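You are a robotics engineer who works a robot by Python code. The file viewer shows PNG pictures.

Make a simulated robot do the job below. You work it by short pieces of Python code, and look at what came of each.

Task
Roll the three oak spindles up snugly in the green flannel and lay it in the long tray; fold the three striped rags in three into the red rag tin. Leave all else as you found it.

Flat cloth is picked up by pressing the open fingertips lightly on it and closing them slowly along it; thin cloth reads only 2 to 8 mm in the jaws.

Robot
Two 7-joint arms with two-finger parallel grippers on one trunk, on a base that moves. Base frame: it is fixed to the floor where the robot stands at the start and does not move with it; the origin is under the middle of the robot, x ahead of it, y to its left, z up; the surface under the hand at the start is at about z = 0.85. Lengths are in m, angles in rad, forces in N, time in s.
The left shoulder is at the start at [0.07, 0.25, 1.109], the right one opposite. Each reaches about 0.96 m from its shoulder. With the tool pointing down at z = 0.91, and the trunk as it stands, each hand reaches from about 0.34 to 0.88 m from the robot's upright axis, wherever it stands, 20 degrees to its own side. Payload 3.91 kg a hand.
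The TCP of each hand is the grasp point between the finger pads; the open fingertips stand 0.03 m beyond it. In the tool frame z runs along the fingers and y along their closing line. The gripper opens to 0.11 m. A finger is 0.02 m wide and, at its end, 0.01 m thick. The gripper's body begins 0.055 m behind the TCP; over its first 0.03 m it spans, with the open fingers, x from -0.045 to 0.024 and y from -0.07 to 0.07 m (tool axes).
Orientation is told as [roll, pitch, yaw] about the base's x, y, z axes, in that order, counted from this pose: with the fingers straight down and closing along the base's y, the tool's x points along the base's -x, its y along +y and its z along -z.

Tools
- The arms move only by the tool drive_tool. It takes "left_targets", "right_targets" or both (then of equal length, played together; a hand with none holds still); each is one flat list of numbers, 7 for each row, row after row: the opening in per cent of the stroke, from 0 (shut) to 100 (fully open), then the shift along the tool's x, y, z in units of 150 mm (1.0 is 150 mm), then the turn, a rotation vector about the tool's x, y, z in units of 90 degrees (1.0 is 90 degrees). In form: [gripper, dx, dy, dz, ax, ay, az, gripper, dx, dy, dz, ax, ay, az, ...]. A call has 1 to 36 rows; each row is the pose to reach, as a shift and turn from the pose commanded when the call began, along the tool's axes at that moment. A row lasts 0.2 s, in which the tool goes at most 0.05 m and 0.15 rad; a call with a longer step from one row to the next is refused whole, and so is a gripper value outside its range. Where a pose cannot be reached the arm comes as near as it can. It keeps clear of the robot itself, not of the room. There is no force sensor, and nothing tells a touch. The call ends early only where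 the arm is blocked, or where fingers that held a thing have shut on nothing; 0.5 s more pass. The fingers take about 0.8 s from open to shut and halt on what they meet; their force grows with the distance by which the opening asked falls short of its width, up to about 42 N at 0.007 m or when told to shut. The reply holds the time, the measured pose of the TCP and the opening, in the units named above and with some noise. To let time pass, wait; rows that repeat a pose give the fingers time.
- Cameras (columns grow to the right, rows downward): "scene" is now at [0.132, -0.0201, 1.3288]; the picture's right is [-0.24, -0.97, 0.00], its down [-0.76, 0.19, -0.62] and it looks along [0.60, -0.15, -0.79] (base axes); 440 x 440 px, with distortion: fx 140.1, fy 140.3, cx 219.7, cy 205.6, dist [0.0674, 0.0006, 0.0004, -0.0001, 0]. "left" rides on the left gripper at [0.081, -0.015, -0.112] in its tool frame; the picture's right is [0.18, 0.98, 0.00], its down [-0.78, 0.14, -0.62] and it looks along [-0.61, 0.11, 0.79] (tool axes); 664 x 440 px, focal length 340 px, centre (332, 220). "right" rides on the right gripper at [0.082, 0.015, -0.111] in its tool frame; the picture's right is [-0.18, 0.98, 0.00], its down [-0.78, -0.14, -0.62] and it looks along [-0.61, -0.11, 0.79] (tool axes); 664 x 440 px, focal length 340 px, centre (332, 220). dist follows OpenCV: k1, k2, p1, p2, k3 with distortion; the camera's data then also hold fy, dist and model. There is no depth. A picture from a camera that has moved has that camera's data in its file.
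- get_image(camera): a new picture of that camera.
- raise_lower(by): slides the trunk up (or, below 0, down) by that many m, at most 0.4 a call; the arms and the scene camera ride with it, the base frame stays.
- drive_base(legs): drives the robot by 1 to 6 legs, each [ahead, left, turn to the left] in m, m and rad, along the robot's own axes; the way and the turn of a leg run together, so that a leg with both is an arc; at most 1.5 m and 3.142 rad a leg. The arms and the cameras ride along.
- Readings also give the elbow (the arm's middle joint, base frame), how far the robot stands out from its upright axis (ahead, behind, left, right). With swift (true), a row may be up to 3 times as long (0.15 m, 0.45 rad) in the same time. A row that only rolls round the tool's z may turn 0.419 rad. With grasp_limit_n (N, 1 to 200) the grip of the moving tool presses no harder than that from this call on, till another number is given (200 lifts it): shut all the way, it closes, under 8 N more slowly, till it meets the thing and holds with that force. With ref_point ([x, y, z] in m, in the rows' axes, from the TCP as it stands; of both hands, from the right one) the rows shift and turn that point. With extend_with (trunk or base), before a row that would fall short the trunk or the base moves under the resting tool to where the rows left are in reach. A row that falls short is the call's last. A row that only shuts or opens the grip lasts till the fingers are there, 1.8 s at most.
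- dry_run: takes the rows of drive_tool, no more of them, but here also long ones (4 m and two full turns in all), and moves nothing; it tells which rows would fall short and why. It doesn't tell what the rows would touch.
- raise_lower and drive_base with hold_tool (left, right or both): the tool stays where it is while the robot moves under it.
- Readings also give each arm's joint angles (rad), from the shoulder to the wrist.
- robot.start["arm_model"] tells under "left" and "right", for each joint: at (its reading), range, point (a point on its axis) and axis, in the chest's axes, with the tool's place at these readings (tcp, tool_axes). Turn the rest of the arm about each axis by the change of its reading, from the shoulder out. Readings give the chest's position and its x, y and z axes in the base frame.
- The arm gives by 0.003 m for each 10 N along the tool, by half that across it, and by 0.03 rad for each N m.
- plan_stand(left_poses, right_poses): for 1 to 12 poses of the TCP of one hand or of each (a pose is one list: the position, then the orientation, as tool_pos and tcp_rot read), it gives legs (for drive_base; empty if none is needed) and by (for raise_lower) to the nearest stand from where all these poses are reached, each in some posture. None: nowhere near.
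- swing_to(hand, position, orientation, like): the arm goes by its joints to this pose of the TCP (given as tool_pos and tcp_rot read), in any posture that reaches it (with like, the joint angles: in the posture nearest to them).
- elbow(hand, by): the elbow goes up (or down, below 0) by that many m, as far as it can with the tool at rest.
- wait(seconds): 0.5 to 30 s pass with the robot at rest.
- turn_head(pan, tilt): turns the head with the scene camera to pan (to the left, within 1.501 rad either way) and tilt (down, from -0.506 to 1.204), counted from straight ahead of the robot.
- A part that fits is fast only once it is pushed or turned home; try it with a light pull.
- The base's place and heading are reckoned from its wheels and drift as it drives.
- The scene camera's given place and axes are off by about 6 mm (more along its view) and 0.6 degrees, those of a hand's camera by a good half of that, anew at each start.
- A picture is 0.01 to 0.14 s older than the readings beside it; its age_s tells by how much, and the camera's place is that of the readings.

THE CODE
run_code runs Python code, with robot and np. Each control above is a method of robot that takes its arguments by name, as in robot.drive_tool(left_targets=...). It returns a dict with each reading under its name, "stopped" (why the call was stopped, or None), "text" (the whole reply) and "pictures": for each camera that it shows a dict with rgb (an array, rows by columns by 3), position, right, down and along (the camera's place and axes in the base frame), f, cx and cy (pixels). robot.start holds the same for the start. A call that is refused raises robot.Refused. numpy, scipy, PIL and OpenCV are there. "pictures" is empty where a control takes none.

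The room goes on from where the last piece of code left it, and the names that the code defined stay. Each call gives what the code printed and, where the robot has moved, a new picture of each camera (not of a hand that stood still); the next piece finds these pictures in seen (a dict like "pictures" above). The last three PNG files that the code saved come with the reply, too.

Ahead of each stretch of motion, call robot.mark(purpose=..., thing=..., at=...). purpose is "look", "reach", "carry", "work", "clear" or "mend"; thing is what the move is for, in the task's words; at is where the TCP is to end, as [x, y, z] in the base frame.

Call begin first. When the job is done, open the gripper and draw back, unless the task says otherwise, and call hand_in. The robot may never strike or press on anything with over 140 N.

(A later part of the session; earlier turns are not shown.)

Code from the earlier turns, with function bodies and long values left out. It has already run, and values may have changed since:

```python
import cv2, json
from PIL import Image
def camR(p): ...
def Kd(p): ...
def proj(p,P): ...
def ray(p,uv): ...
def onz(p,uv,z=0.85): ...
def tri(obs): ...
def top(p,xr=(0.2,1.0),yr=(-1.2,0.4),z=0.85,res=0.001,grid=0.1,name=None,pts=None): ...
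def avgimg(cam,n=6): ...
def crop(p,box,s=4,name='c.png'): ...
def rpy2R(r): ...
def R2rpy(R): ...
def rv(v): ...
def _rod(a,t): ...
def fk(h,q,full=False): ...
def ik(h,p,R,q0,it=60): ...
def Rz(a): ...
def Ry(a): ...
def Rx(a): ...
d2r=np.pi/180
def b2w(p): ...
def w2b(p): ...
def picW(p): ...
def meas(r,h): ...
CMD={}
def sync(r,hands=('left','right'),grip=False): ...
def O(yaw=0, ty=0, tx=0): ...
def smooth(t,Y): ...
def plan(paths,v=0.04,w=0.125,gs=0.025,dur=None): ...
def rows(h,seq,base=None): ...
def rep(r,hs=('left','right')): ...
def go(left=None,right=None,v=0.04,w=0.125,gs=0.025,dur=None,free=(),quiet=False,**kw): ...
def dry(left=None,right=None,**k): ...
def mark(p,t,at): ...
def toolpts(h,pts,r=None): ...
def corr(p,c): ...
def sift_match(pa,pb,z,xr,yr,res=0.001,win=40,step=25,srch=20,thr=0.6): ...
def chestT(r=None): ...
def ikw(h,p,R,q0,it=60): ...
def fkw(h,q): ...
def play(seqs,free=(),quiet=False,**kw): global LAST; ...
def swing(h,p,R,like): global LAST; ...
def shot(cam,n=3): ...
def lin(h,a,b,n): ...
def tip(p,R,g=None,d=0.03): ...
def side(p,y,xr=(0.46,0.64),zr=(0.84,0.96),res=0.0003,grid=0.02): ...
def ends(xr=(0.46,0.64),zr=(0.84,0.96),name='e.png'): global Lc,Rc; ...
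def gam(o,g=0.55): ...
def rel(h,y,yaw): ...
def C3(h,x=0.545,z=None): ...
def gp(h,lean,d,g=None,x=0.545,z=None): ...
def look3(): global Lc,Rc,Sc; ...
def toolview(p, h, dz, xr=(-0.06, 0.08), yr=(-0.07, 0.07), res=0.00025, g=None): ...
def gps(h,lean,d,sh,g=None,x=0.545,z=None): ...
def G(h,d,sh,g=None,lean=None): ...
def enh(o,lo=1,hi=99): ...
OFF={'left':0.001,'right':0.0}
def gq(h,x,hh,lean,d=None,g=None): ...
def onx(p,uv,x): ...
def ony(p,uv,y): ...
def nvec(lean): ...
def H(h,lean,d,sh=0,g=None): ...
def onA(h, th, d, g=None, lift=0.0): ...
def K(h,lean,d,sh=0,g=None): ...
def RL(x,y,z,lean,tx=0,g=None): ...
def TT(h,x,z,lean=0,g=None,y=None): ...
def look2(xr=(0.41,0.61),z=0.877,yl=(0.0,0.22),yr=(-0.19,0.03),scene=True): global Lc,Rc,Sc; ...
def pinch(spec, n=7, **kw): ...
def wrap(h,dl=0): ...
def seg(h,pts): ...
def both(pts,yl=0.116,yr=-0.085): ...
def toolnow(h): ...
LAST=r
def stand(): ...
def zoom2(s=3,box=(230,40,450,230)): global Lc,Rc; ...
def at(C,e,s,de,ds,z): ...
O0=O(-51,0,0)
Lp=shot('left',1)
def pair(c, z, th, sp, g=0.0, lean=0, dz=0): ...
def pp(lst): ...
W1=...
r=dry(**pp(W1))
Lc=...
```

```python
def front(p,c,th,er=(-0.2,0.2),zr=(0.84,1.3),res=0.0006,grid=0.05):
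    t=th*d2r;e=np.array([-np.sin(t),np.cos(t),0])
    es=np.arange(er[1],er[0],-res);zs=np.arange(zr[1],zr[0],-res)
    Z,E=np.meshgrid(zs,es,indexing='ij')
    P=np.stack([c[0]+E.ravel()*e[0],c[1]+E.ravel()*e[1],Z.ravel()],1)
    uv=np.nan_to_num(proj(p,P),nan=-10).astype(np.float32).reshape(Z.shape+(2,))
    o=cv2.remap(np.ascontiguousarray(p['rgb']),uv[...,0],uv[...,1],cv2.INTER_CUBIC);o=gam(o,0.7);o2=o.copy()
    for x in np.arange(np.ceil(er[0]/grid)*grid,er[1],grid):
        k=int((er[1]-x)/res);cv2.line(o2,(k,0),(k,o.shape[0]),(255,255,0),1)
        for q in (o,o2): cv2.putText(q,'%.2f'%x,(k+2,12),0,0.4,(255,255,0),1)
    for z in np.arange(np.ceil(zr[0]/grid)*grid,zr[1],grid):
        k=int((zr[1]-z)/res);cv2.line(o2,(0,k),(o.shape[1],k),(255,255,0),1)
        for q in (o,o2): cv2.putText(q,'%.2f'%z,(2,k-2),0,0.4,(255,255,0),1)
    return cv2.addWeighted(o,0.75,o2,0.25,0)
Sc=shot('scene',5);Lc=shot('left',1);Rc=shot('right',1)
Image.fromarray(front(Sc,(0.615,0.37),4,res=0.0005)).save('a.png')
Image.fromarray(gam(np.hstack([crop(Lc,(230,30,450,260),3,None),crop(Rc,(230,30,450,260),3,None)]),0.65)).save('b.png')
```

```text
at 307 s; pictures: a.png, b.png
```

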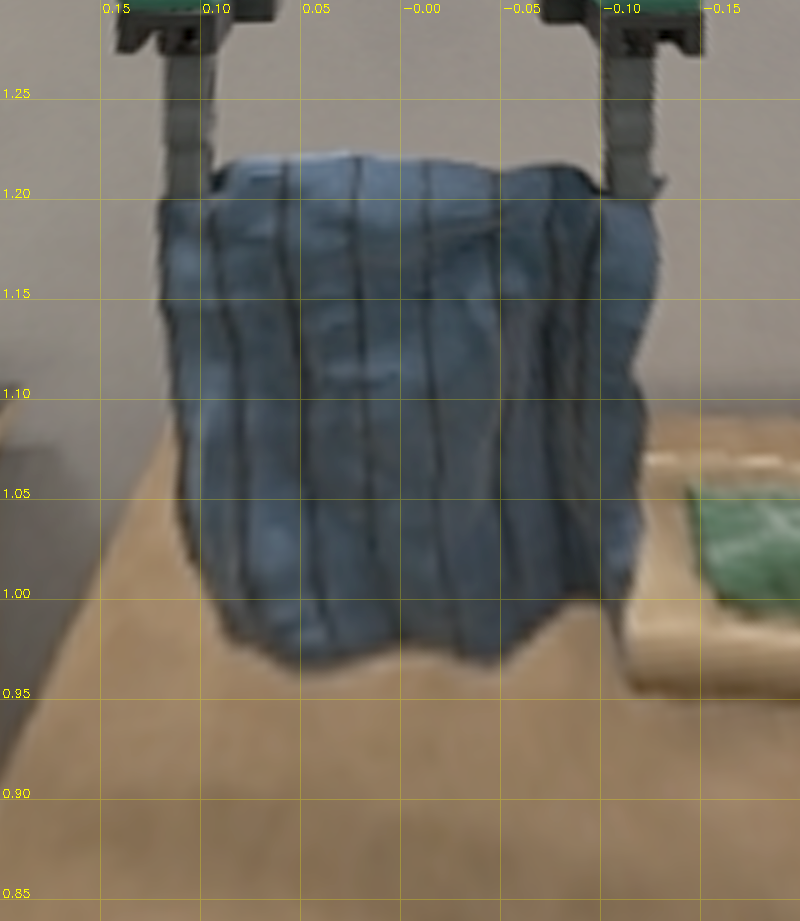

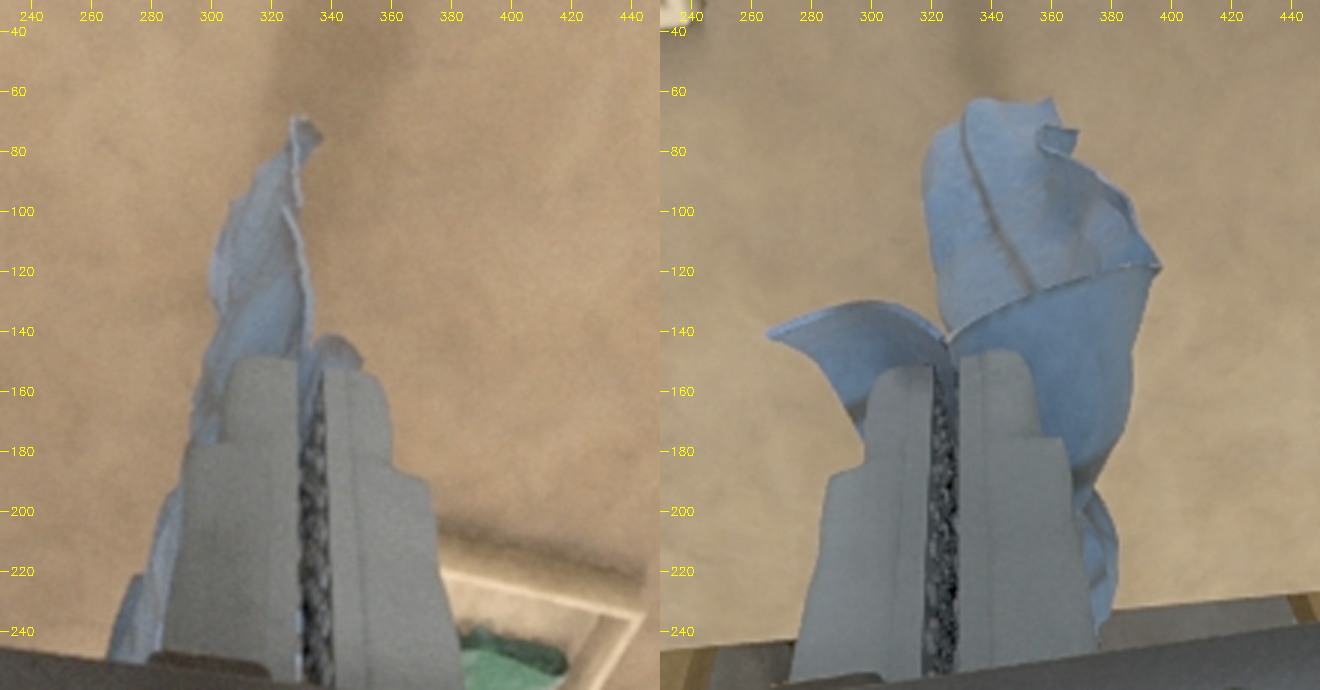

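```python
def legs_to(pts):
    (x,y),hd=stand();out=[]
    for X,Y,H in pts:
        H=H*d2r;th=H-hd;m=hd+th/2;k=1/np.sinc(th/2/np.pi);dx,dy=X-x,Y-y
        out.append([float(k*(dx*np.cos(m)+dy*np.sin(m))),float(k*(-dx*np.sin(m)+dy*np.cos(m))),float(th)]);x,y,hd=X,Y,H
    return out
def drive(pts,**k):
    global LAST
    r=robot.drive_base(legs=legs_to(pts),**k);LAST=r;sync(LAST)
    print(r['stopped'],'t',r['time'],stand(),CMD['left'][0],CMD['right'][0],r['left_gripper_width'],r['right_gripper_width'])
print(stand(),legs_to([(-0.022,-0.105,-9),(-0.018,-0.52,-28)]))
mark('carry','blue striped rag',[0.56,-0.68,1.23])
drive([(-0.022,-0.105,-9),(-0.018,-0.52,-28)])
Sc=shot('scene',5);Lc=shot('left',2);Rc=shot('right',2)
Image.fromarray(gam(top(Sc,xr=(0.28,1.02),yr=(-1.0,-0.1),z=0.856,res=0.0008,grid=0.05),0.8)).save('t1.png')
```

```text
(array([-0.0067,  0.3091]), 0.17500000000000002) [[-0.01908202765642201, -0.41581763228739216, -0.3320796326794897], [0.13609746267976103, -0.3940883122226815, -0.33161255787892263]]
None t 312.1 (array([-0.0139, -0.5452]), -0.469) [ 0.5847 -0.7849  1.2314] [ 0.4579 -0.9709  1.2301] 0.0025 0.0024
at 313 s; pictures: scene, right, left, t1.png
```

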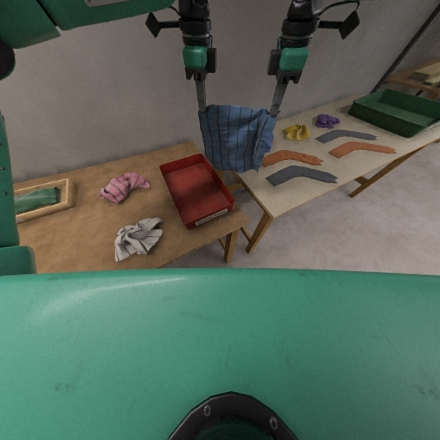

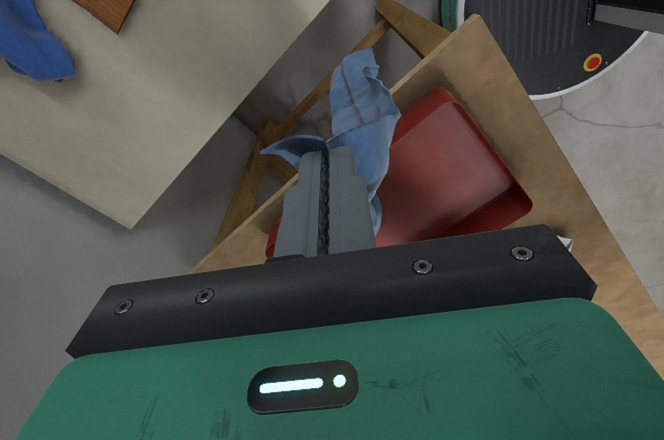

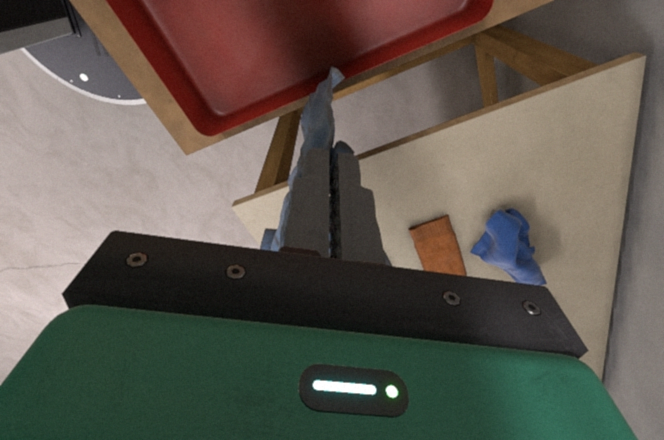

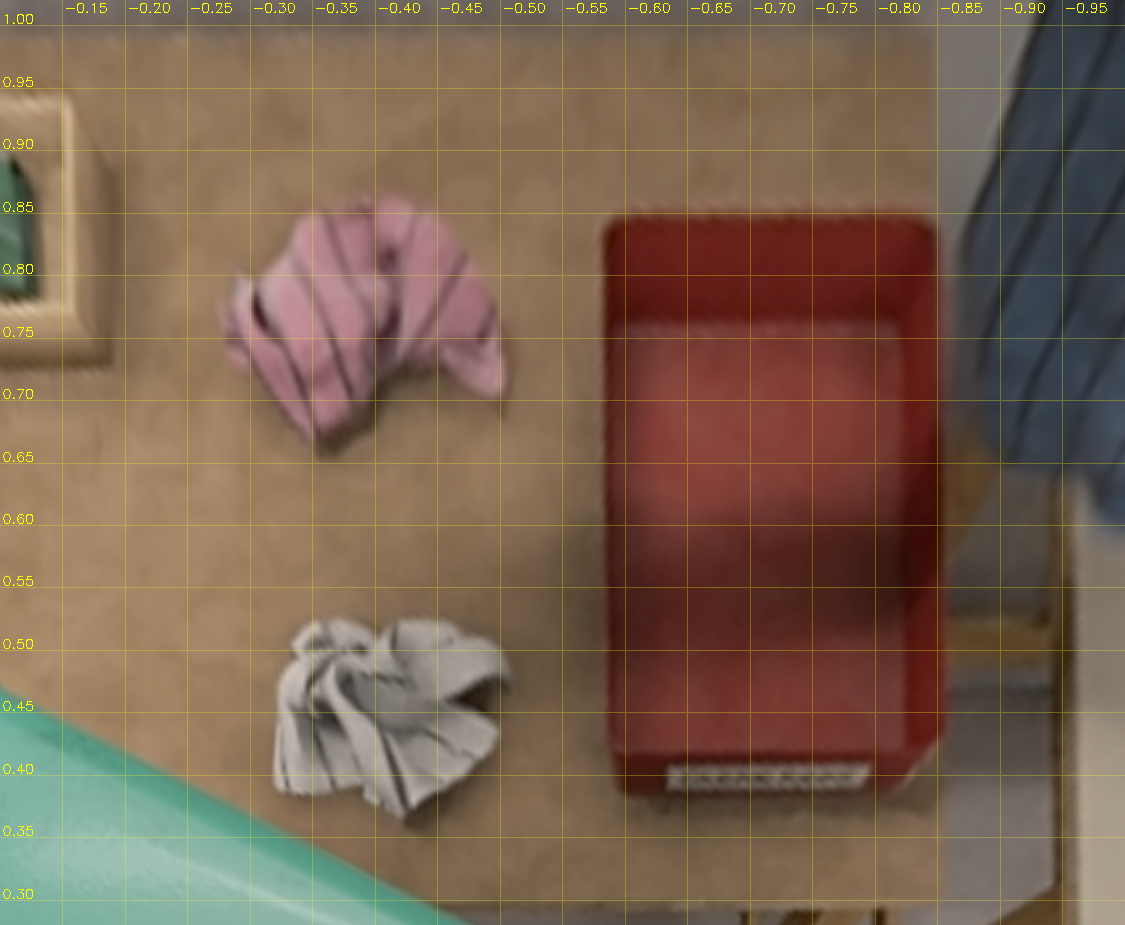

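```python
import time
from scipy.interpolate import PchipInterpolator as PCH
def sim2d(path,Lb=0.016,mu=0.6,L=0.265,free=0.23,clamp=0.3,ds=0.0066,tail=0.5,snap=None):
    # path rows: t,u,z,lean(deg; body toward +u). u along the laying direction; floor z=0
    path=np.array(path,float);f=PCH(path[:,0],path[:,1:]);N=int(round(L/ds))+1;ds=L/(N-1);k=int(round(free/ds))
    h0=f(0);X=np.stack([np.full(N,h0[0]),h0[1]+(np.arange(N)-k)*ds],1);V=np.zeros_like(X)
    m=ds;dt=2.5e-4;ks=2e4;B=9.81*Lb**3;kb=B/ds;kc=4e3;r=0.002;T=path[-1,0];out=[]
    I,J=np.meshgrid(np.arange(N),np.arange(N-1),indexing='ij');far=(np.abs(I-J-0.5)>2.6)
    n=int((T+tail)/dt);H=f(np.minimum(np.arange(n)*dt,T))
    for it in range(n):
        t=it*dt;E=X[1:]-X[:-1];l=np.hypot(E[:,0],E[:,1]);Tn=E/l[:,None];Nn=np.stack([-Tn[:,1],Tn[:,0]],1)
        dV=V[1:]-V[:-1];F=np.zeros_like(X);fs=(ks*(l-ds)+1.0*(dV*Tn).sum(1))[:,None]*Tn
        th=np.arctan2(Tn[:-1,0]*Tn[1:,1]-Tn[:-1,1]*Tn[1:,0],(Tn[:-1]*Tn[1:]).sum(1));om=(dV*Nn).sum(1)/ds
        M=kb*(th+0.004*(om[1:]-om[:-1]));tq=np.zeros(N-1);tq[:-1]+=M;tq[1:]-=M
        if t<T:
            a=H[it,2]*d2r;d=np.array([np.sin(a),np.cos(a)]);tq[k]+=clamp*kb*np.arctan2(Tn[k,0]*d[1]-Tn[k,1]*d[0],Tn[k]@d)
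        fb=(tq/ds)[:,None]*Nn;F[:-1]+=fs-fb;F[1:]+=fb-fs
        F[:,1]-=9.81*m;F-=6*m*V
        fn=np.maximum(0,kc*(r/2-X[:,1])-2*V[:,1]*(X[:,1]<r/2));F[:,1]+=fn;F[:,0]-=np.clip(8*V[:,0],-mu*fn,mu*fn)
        if it%20==0:
            D=X[:,None]-(X[1:]+X[:-1])[None]/2;ci,cj=np.nonzero(far&(np.hypot(D[...,0],D[...,1])<0.009))
        if len(ci):
            D=X[ci]-X[cj];s=(D*Tn[cj]).sum(1)/l[cj];dn=(D*Nn[cj]).sum(1);ok=(s>=0)&(s<1)&(np.abs(dn)<r)
            fn=np.where(ok,kc*(r-np.abs(dn)),0);vr=((V[ci]-V[cj]*(1-s)[:,None]-V[cj+1]*s[:,None])*Tn[cj]).sum(1)
            fc=(fn*np.sign(dn))[:,None]*Nn[cj]-np.clip(3*vr,-mu*fn,mu*fn)[:,None]*Tn[cj]
            np.add.at(F,ci,fc);np.add.at(F,cj,-fc*(1-s)[:,None]);np.add.at(F,cj+1,-fc*s[:,None])
        V+=F/m*dt
        if t<T: V[k]=(H[it,:2]-X[k])/dt
        X=X+V*dt
        if any(abs(t-q)<dt/2 for q in path[1:,0]-dt): out.append(X.copy())
    out.append(X.copy());return out
def draw(res,name='s.png'):
    ims=[]
    for o in res:
        im=np.full((420,440,3),255,np.uint8)
        for u in np.arange(-0.04,0.17,0.02): cv2.line(im,(int((u+0.06)*2000),0),(int((u+0.06)*2000),420),(220,220,220),1);cv2.putText(im,'%.2f'%u,(int((u+0.06)*2000)-14,12),0,0.35,(0,0,0),1)
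        for i,X in enumerate(o):
            c=(0,0,0) if i==len(o)-1 else tuple(int(x) for x in cv2.applyColorMap(np.uint8([[i*255//len(o)]]),cv2.COLORMAP_JET)[0,0])
            cv2.polylines(im,[np.stack([(X[:,0]+0.06)*2000,410-X[:,1]*2000],1).astype(np.int32)],False,c,2 if i==len(o)-1 else 1,cv2.LINE_AA)
        ims.append(im)
    Image.fromarray(np.hstack(ims)).save(name)
def stats(X):
    u=X[:,0];N=len(u);i=np.argmax(u[:N//2]);j=N//2+np.argmin(u[N//2:]);return 'tail %.3f f1 %.3f (s %.3f) f2 %.3f (s %.3f) hem %.3f h %.3f'%(u[0],u[i],i*0.265/(N-1),u[j],j*0.265/(N-1),u[-1],X[:,1].max())
path=[(0,-0.01,0.24,0),(0.25,0.015,0.22,0),(0.7,0.07,0.175,0),(1.1,0.105,0.135,0),(1.5,0.06,0.11,-5),(2.0,-0.005,0.065,-10),(2.4,0.015,0.04,15),(2.8,0.05,0.015,30)]
t0=time.time();res=[sim2d(path,Lb=x) for x in (0.010,0.015,0.021)];print(time.time()-t0)
for o in res: print(stats(o[-1]))
draw(res)
```

```text
3.1764626502990723
tail -0.010 f1 0.084 (s 0.099) f2 0.007 (s 0.179) hem 0.029 h 0.014
tail -0.011 f1 0.085 (s 0.099) f2 0.008 (s 0.179) hem 0.083 h 0.016
tail -0.013 f1 0.091 (s 0.113) f2 0.010 (s 0.205) hem 0.062 h 0.024
at 313 s; pictures: s.png
```

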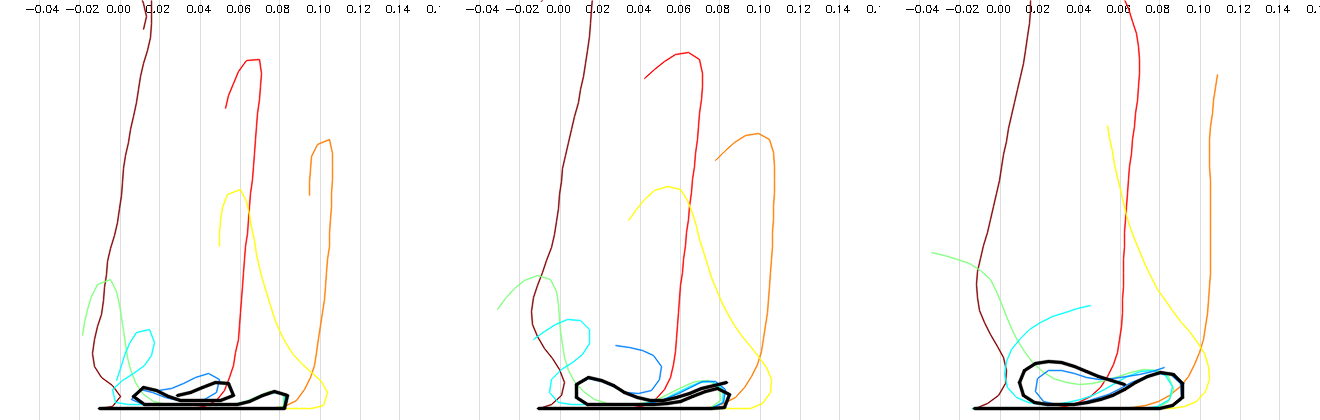

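```python
for (u1,z1),(u2,z2),u3 in [((0.10,0.148),(-0.012,0.072),0.056),((0.105,0.142),(-0.016,0.066),0.056),((0.105,0.142),(-0.02,0.066),0.056)]:
    path=[(0,0,0.24,0),(0.35,0.02,0.222,5),(1.0,0.07,0.18,10),(1.5,u1,z1,10),(2.1,0.05,(z1+z2)/2+0.006,5),(2.8,u2,z2,5),(3.3,0.015,0.045,20),(3.9,u3,0.016,30)]
    res=[sim2d(path,Lb=x) for x in (0.012,0.016,0.021)]
    print(u1,z1,u2,z2,u3)
    for o in res: print('  ',stats(o[-1]))
draw(res)
```

```text
0.1 0.148 -0.012 0.072 0.056
   tail -0.006 f1 0.079 (s 0.086) f2 0.004 (s 0.172) hem 0.031 h 0.016
   tail -0.001 f1 0.083 (s 0.086) f2 0.003 (s 0.172) hem 0.084 h 0.017
   tail -0.009 f1 0.088 (s 0.099) f2 0.014 (s 0.185) hem 0.085 h 0.024
0.105 0.142 -0.016 0.066 0.056
   tail -0.007 f1 0.081 (s 0.093) f2 0.006 (s 0.172) hem 0.034 h 0.016
   tail -0.001 f1 0.084 (s 0.086) f2 0.004 (s 0.179) hem 0.084 h 0.017
   tail -0.009 f1 0.087 (s 0.099) f2 0.012 (s 0.185) hem 0.084 h 0.024
0.105 0.142 -0.02 0.066 0.056
   tail -0.007 f1 0.079 (s 0.086) f2 0.004 (s 0.172) hem 0.031 h 0.016
   tail -0.001 f1 0.083 (s 0.086) f2 0.003 (s 0.172) hem 0.088 h 0.017
   tail -0.009 f1 0.085 (s 0.099) f2 0.012 (s 0.185) hem 0.087 h 0.025
at 313 s; pictures: s.png
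```

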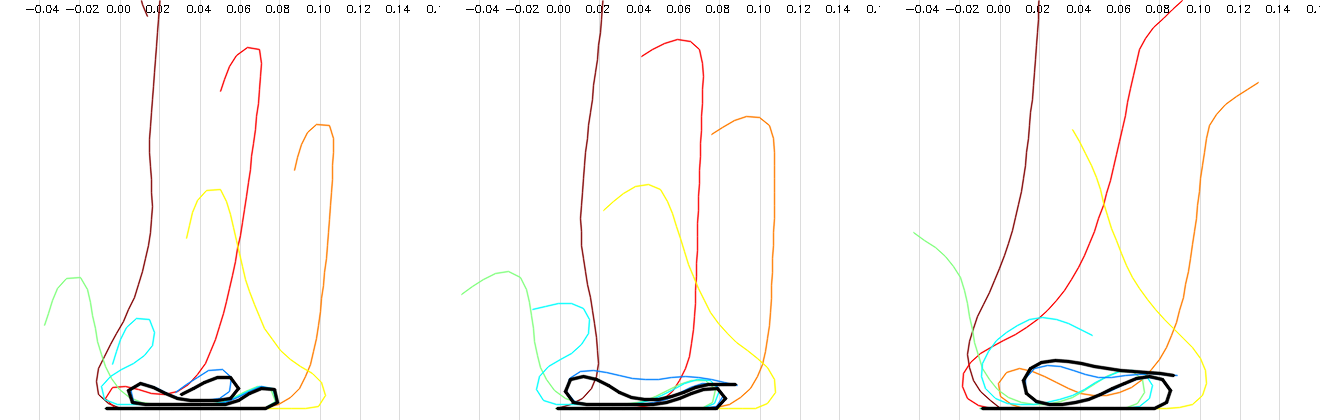

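```python
ZF=0.856
def zp(y0,u,z,lean=0,sp=0.238,g=0.0,x0=0.575,th=-90,zf=None,dz=0):
    t=th*d2r
    return pair((x0+u*np.cos(t),y0+u*np.sin(t)),(ZF if zf is None else zf)+z,th,sp,g,lean,dz)
Y0=-0.706
W1=[pair((0.555,-0.77),1.195,-62,0.232),zp(Y0,-0.005,0.32),zp(Y0,-0.015,0.27)]
W2=[zp(Y0,*a) for a in [(0.02,0.222,3),(0.07,0.185,6),(0.10,0.148,8),(0.05,0.115,5),(-0.016,0.069,5),(0.015,0.045,15),(0.056,0.016,22)]]
r=dry(**pp(W1+W2))
if 'every row is in reach' in r['text']:
    mark('carry','blue striped rag',[0.694,-0.69,1.156])
    go(**pp(W1),v=0.03,w=0.10)
    Sc=shot('scene',4);Lc=shot('left',2);Rc=shot('right',2)
    a=top(Lc,xr=(0.36,0.80),yr=(-0.85,-0.56),z=0.921,res=0.0005,grid=0.05);b=top(Rc,xr=(0.36,0.80),yr=(-0.85,-0.56),z=0.921,res=0.0005,grid=0.05)
    Image.fromarray(gam(np.hstack([a,b]),0.7)).save('t0.png')
```

```text
22 rows; every row is in reach
t 318.2 rows 12
left pos [ 0.6941 -0.6876  1.1562] err mm [ 0.1  3.4 -0.8] rot err [-0.004  0.005 -0.003] grip 0.0024 q [ 1.87  0.52 -1.69  1.29  1.81 -1.67 -1.92]
right pos [ 0.4584 -0.6874  1.1561] err mm [2.4 3.6 0.1] rot err [-0.005  0.    -0.005] grip 0.0022 q [ 2.3   0.04 -2.01  1.66  2.31 -1.21  0.85]
at 319 s; pictures: scene, right, left, t0.png
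```

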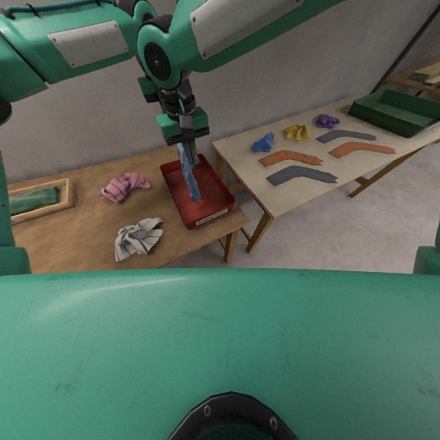

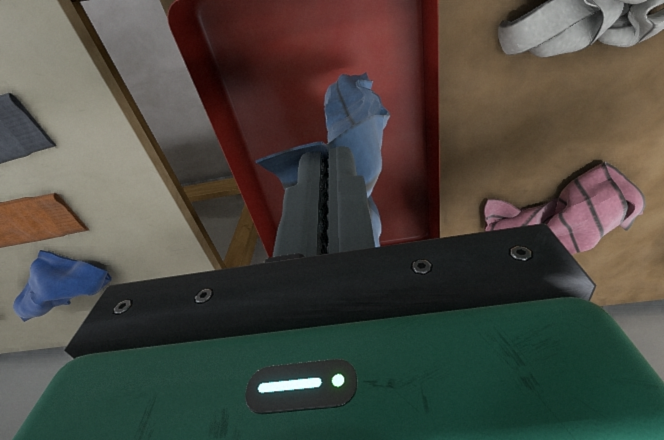

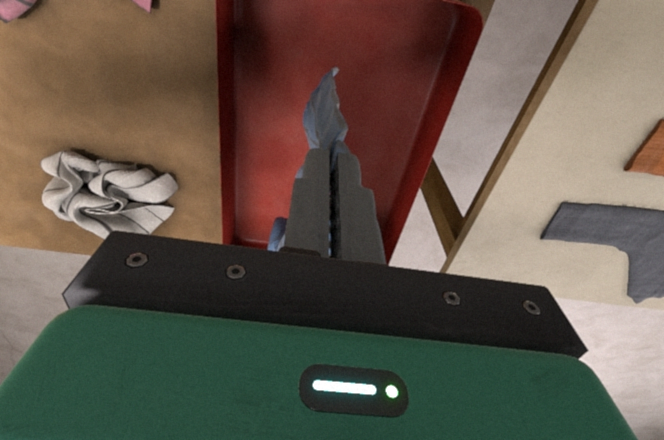

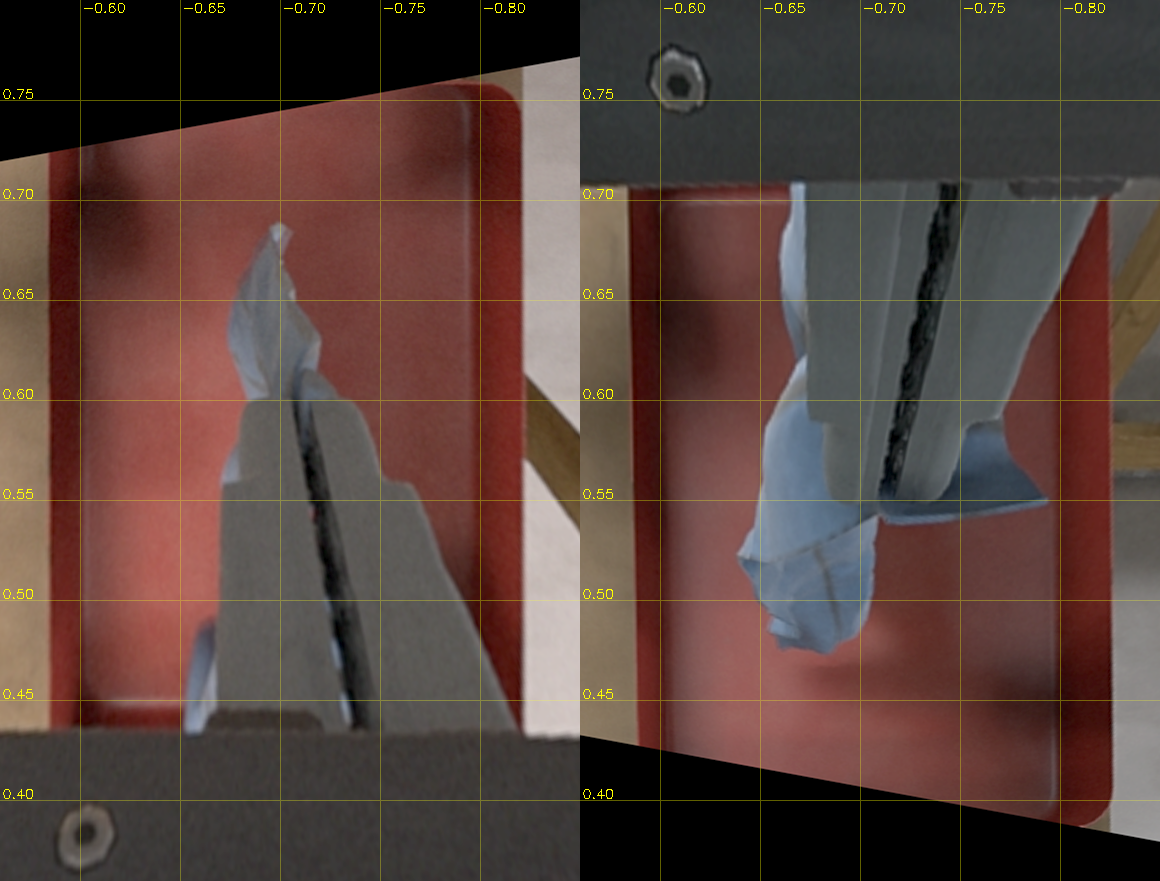

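```python
XT=0.573
def zq(lst,y0,**k): return pp([zp(y0,*a,x0=XT,th=-89.5,**k) for a in lst])
def tinlook(z=0.858,name='t0.png',yr=(-0.85,-0.56)):
    global Lc,Rc
    Lc=shot('left',2);Rc=shot('right',2)
    a=top(Lc,xr=(0.50,0.78),yr=yr,z=z,res=0.00045,grid=0.02);b=top(Rc,xr=(0.37,0.65),yr=yr,z=z,res=0.00045,grid=0.02)
    Image.fromarray(gam(np.hstack([a,b]),0.6)).save(name)
mark('work','blue striped rag',[0.694,-0.79,1.07])
Y0=-0.708
go(**zq([(-0.02,0.24,0),(0.025,0.215,3),(0.08,0.188,6)],Y0,sp=0.241),v=0.016)
tinlook()
```

```text
t 321.2 rows 10
left pos [ 0.6932 -0.789   1.0743] err mm [-1.   1.1 -0.5] rot err [-0.004  0.002 -0.001] grip 0.0024 q [ 1.75  0.23 -1.76  0.99  1.77 -1.64 -1.92]
right pos [ 0.4551 -0.7902  1.0745] err mm [1.9 2.  0.7] rot err [-0.004 -0.01  -0.009] grip 0.0022 q [ 2.17  0.26 -2.14  1.78  2.18 -1.05  0.72]
at 321 s; pictures: scene, right, left, t0.png
```

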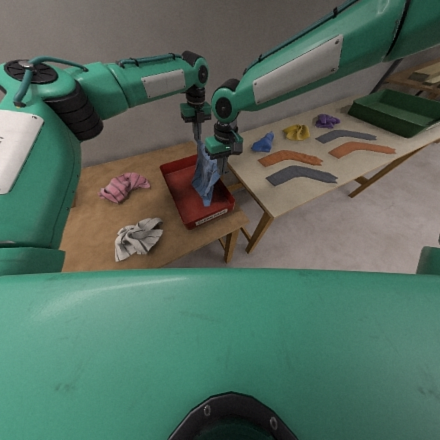

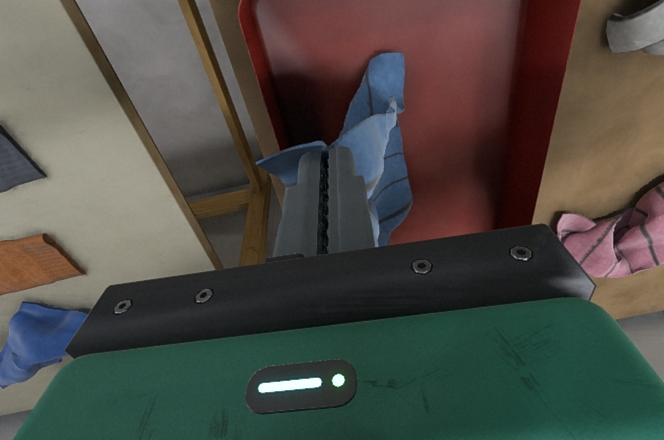

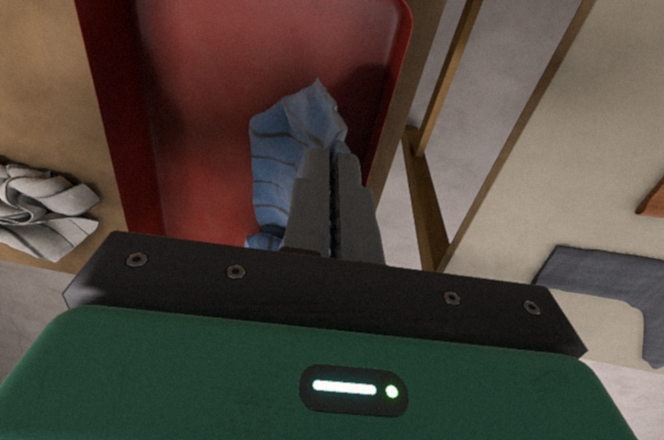

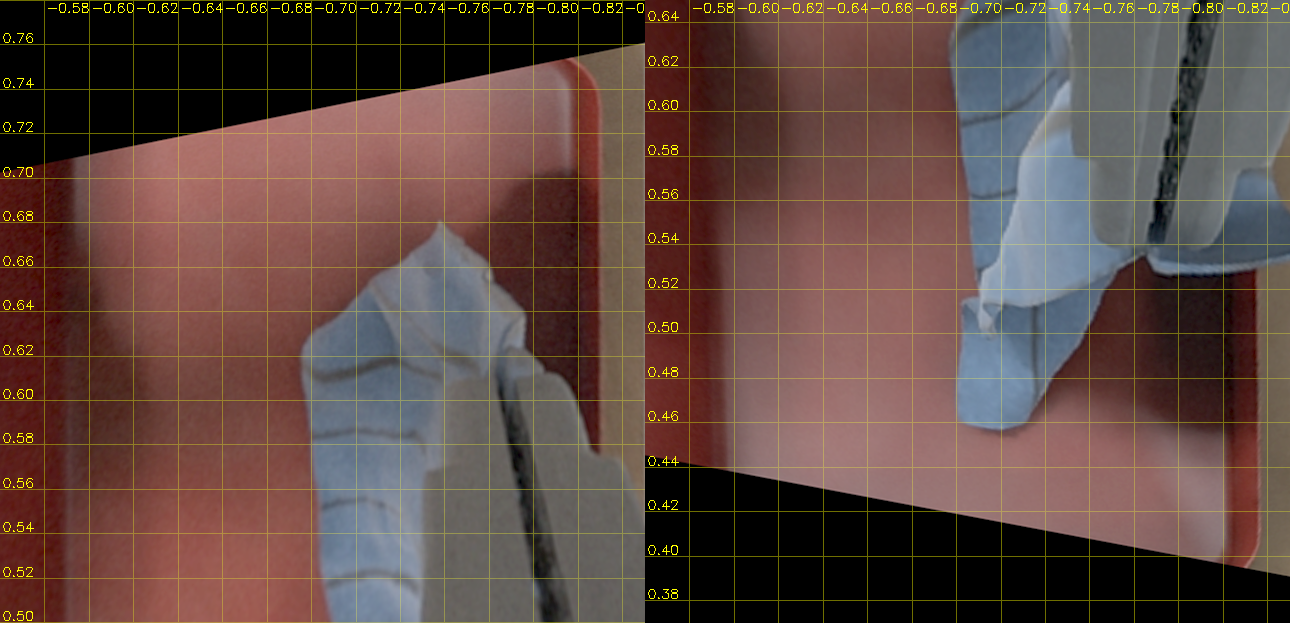

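```python
Lc=shot('left',4);Rc=shot('right',4);Sc=shot('scene',6)
Image.fromarray(gam(np.hstack([crop(Lc,(230,40,370,260),4.5,None),crop(Rc,(300,40,440,260),4.5,None)]),0.55)).save('a.png')
Image.fromarray(gam(crop(Sc,(160,120,250,230),9,None),0.7)).save('b.png')
```

```text
at 321 s; pictures: a.png, b.png
```

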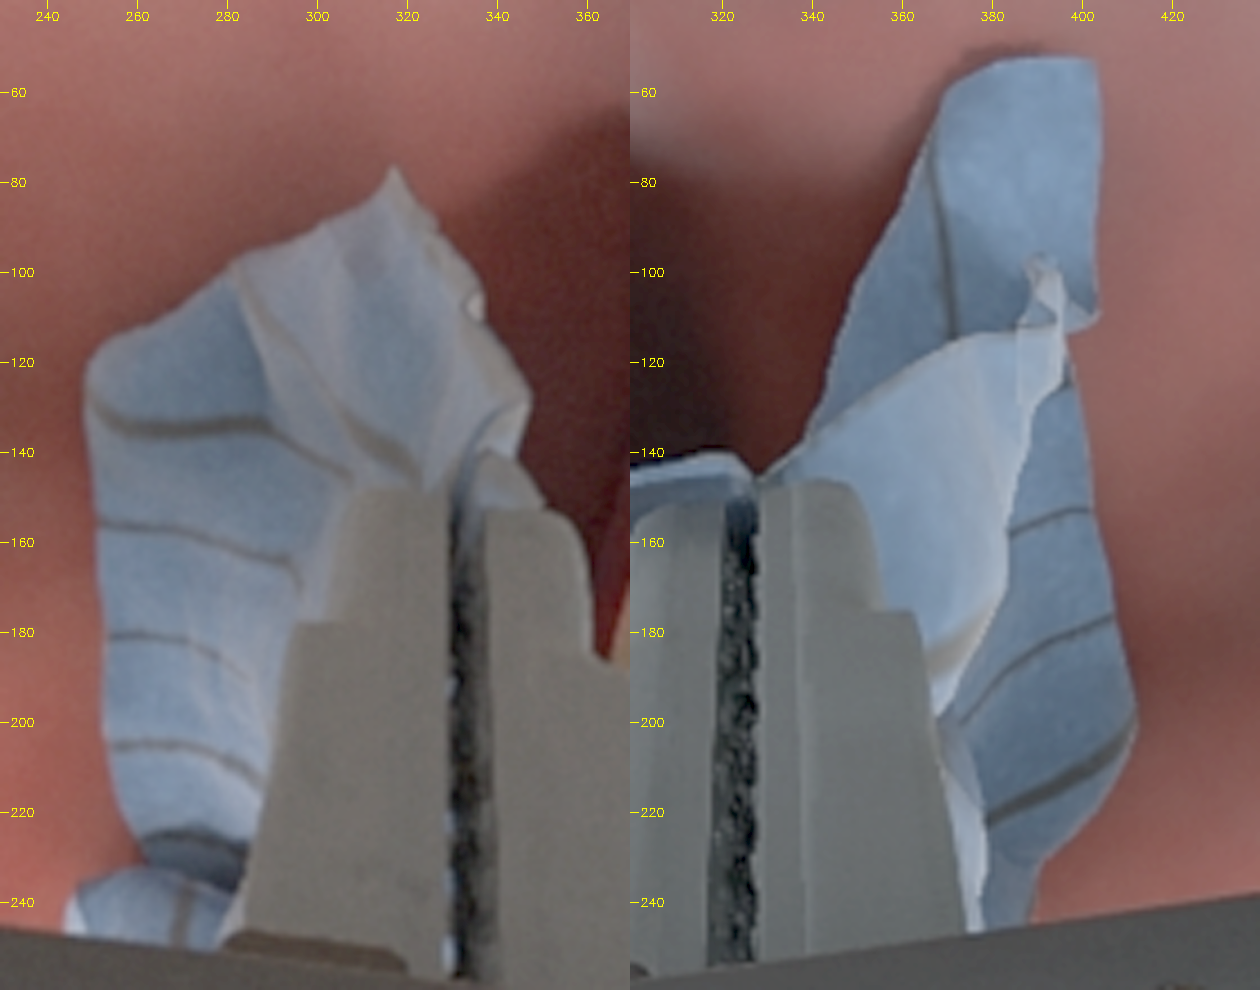

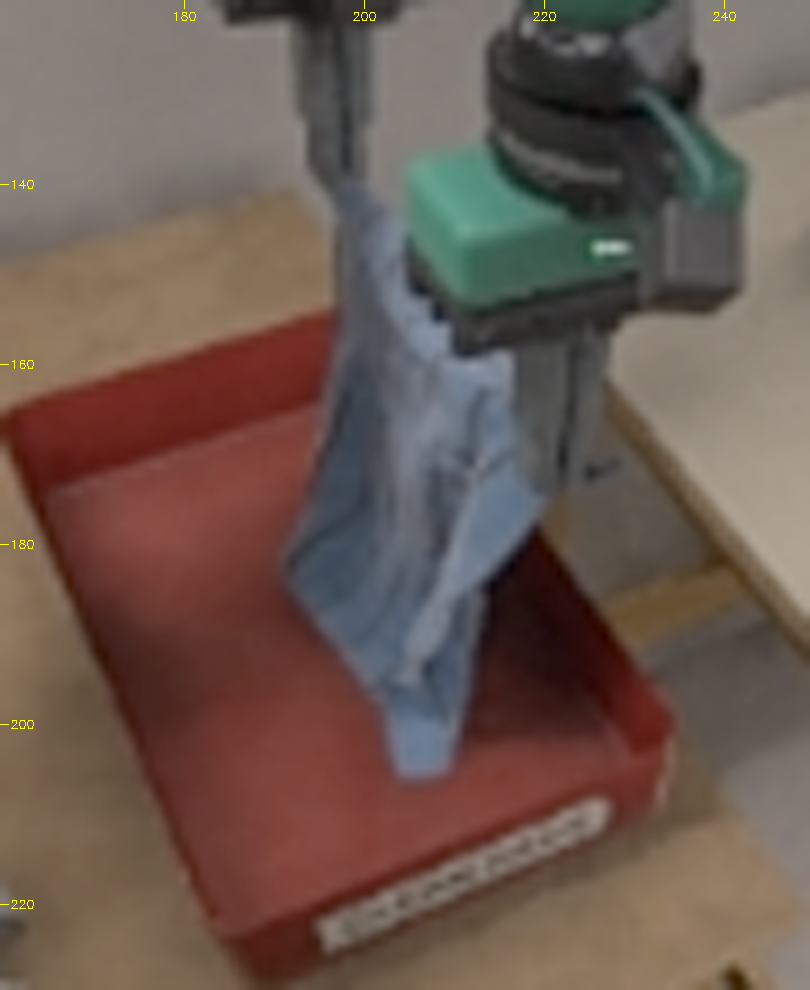

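```python
mark('mend','blue striped rag',[0.70,-0.66,1.16])
go(**pp([zp(Y0,0.03,0.245,2,sp=0.246,x0=XT,th=-89.5),zp(Y0,-0.05,0.275,0,sp=0.254,x0=XT,th=-89.5)]),v=0.025)
def hang():
    global Lc,Rc,Sc
    Lc=shot('left',3);Rc=shot('right',3);Sc=shot('scene',4)
    Image.fromarray(gam(np.hstack([crop(Lc,(260,40,400,260),4,None),crop(Rc,(270,40,410,260),4,None)]),0.55)).save('a.png')
hang()
```

```text
t 323.3 rows 7
left pos [ 0.6963 -0.6556  1.1612] err mm [-3.2  1.3 -0.8] rot err [-0.002  0.011 -0.003] grip 0.0024 q [ 1.89  0.59 -1.7   1.34  1.82 -1.68 -1.92]
right pos [ 0.4506 -0.6563  1.1613] err mm [5.1 2.8 0.3] rot err [-0.004 -0.019 -0.006] grip 0.0022 q [ 2.33 -0.   -1.98  1.67  2.33 -1.19  0.89]
at 324 s; pictures: scene, right, left, a.png
```

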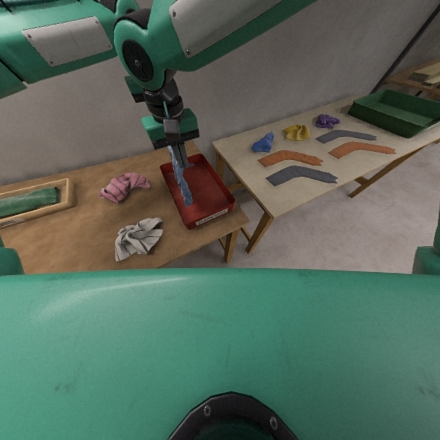

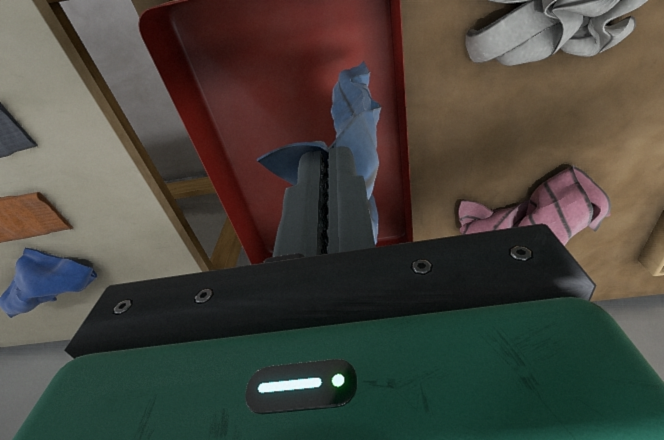

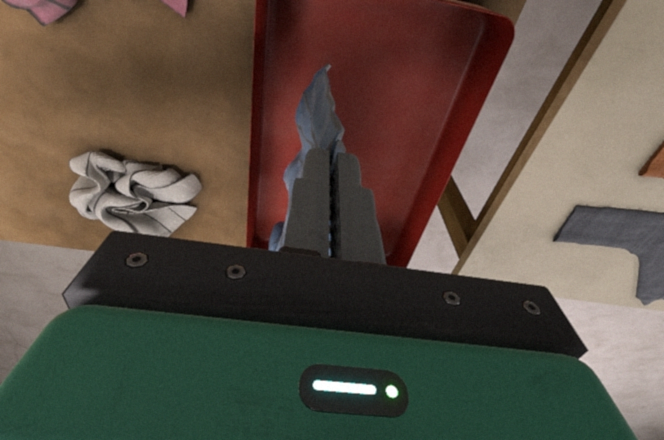

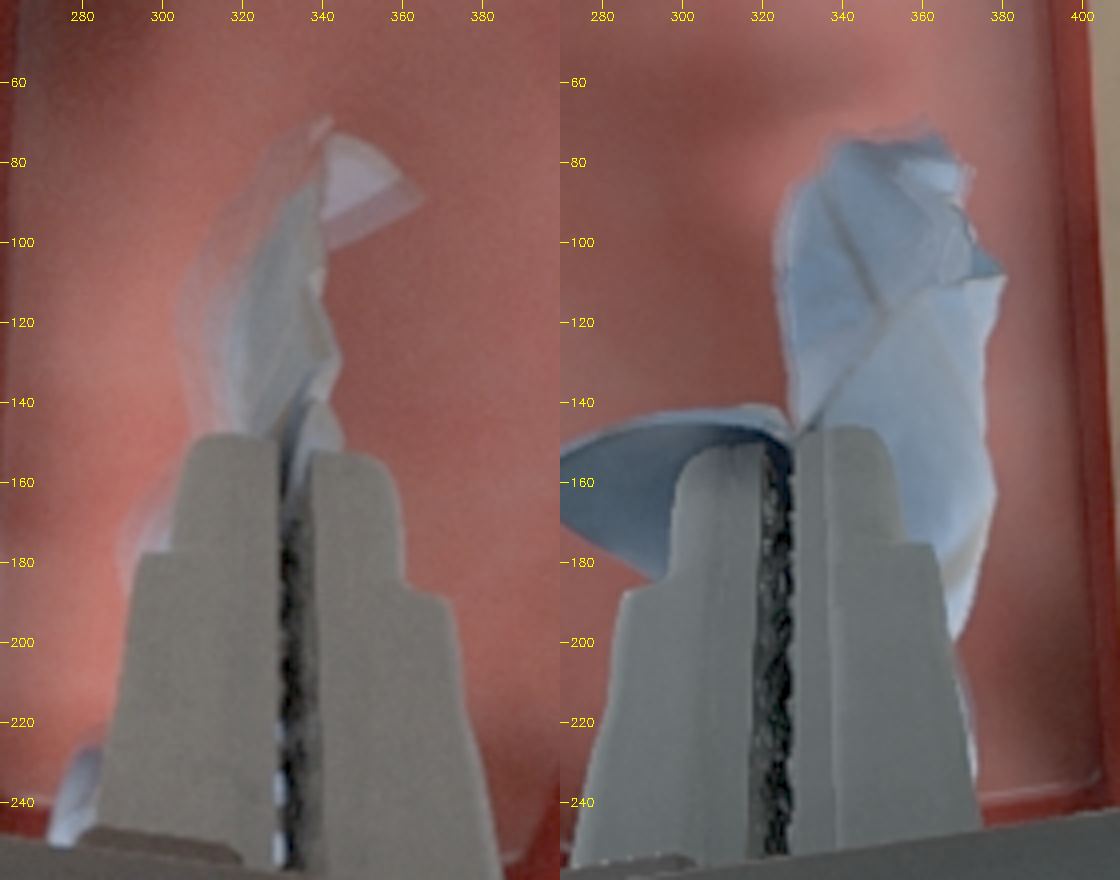

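```python
def yz(lst,sp=0.246,x0=None,th=-89.5,g=0.0): return pp([pair((XT if x0 is None else x0,y),z,th,sp,g,l) for y,z,l in lst])
P=[(-0.635,1.168,0),(-0.57,1.172,0),(-0.542,1.14,0),(-0.548,1.108,0),(-0.60,1.095,3),(-0.68,1.05,8),(-0.735,1.0,12)]
r=dry(**yz(P),v=0.02)
if 'every row is in reach' in r['text']:
    mark('work','blue striped rag',[0.696,-0.74,1.03])
    go(**yz(P),v=0.02)
    tinlook(z=0.90,yr=(-0.81,-0.52))
    Sc=shot('scene',4);Image.fromarray(gam(crop(Sc,(145,120,245,235),8,None),0.7)).save('b.png')
```

```text
21 rows; every row is in reach
t 331.0 rows 21
left pos [ 0.6943 -0.7385  1.0301] err mm [-1.7  1.7 -0.2] rot err [-0.002  0.007 -0.006] grip 0.0024 q [ 1.71  0.31 -1.8   1.1   1.71 -1.66 -1.9 ]
right pos [ 0.453  -0.7403  1.03  ] err mm [3.  2.  0.7] rot err [ 0.001 -0.012 -0.004] grip 0.0022 q [ 2.05  0.22 -2.1   1.8   2.14 -0.94  0.79]
at 332 s; pictures: scene, right, left, t0.png, b.png
```

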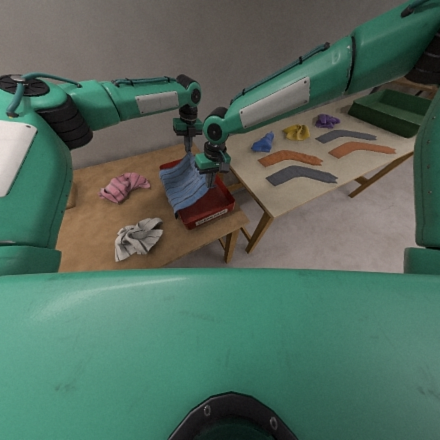

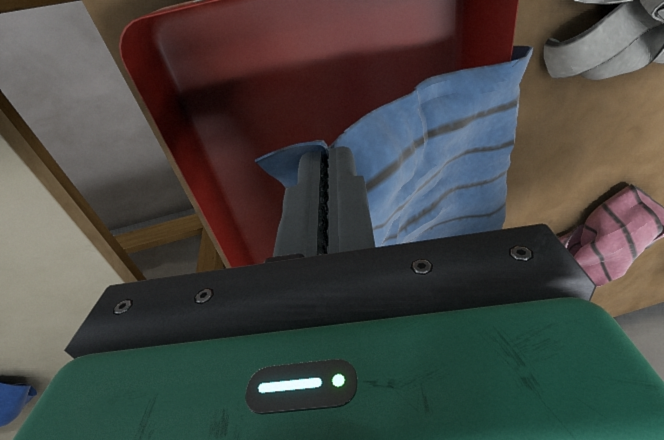

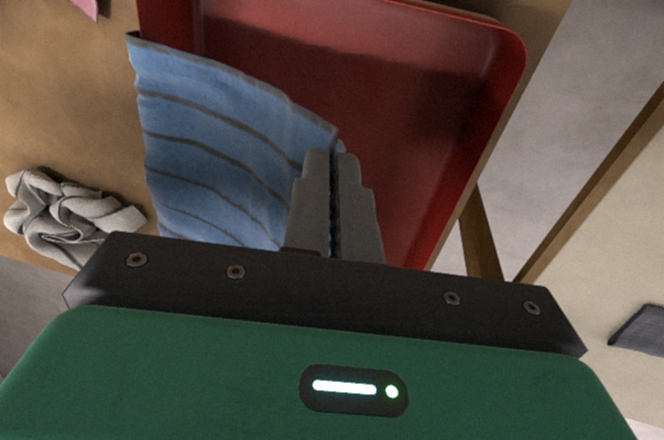

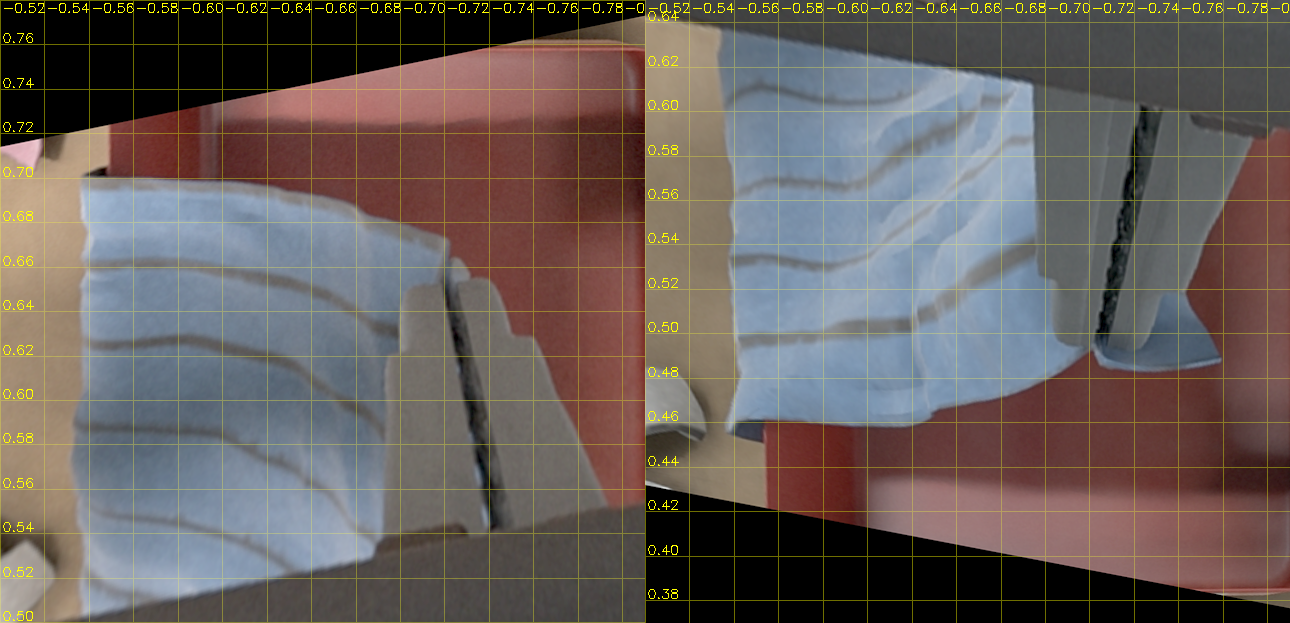

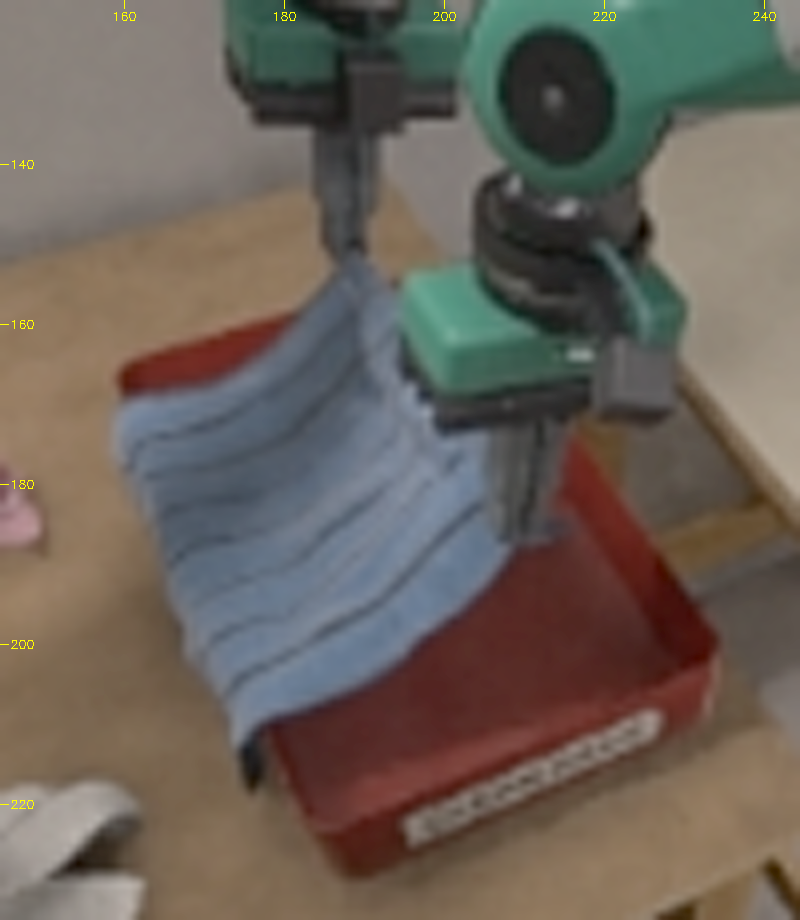

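```python
go(**yz([(-0.775,0.972,15),(-0.805,0.95,15)]),v=0.012)
tinlook(z=0.86,yr=(-0.85,-0.56))
Sc=shot('scene',4);Image.fromarray(gam(crop(Sc,(145,120,245,235),8,None),0.7)).save('b.png')
```

```text
t 334.0 rows 8
left pos [ 0.6943 -0.811   0.9799] err mm [-1.8  0.7 -0.1] rot err [-0.002  0.005 -0.002] grip 0.0024 q [ 1.62  0.06 -1.84  0.75  1.7  -1.66 -1.99]
right pos [ 0.4531 -0.8129  0.98  ] err mm [3.1 0.9 1. ] rot err [ 0.    -0.006 -0.008] grip 0.0022 q [ 1.96  0.36 -2.16  1.78  2.1  -0.9   0.64]
at 334 s; pictures: scene, right, left, t0.png, b.png
```

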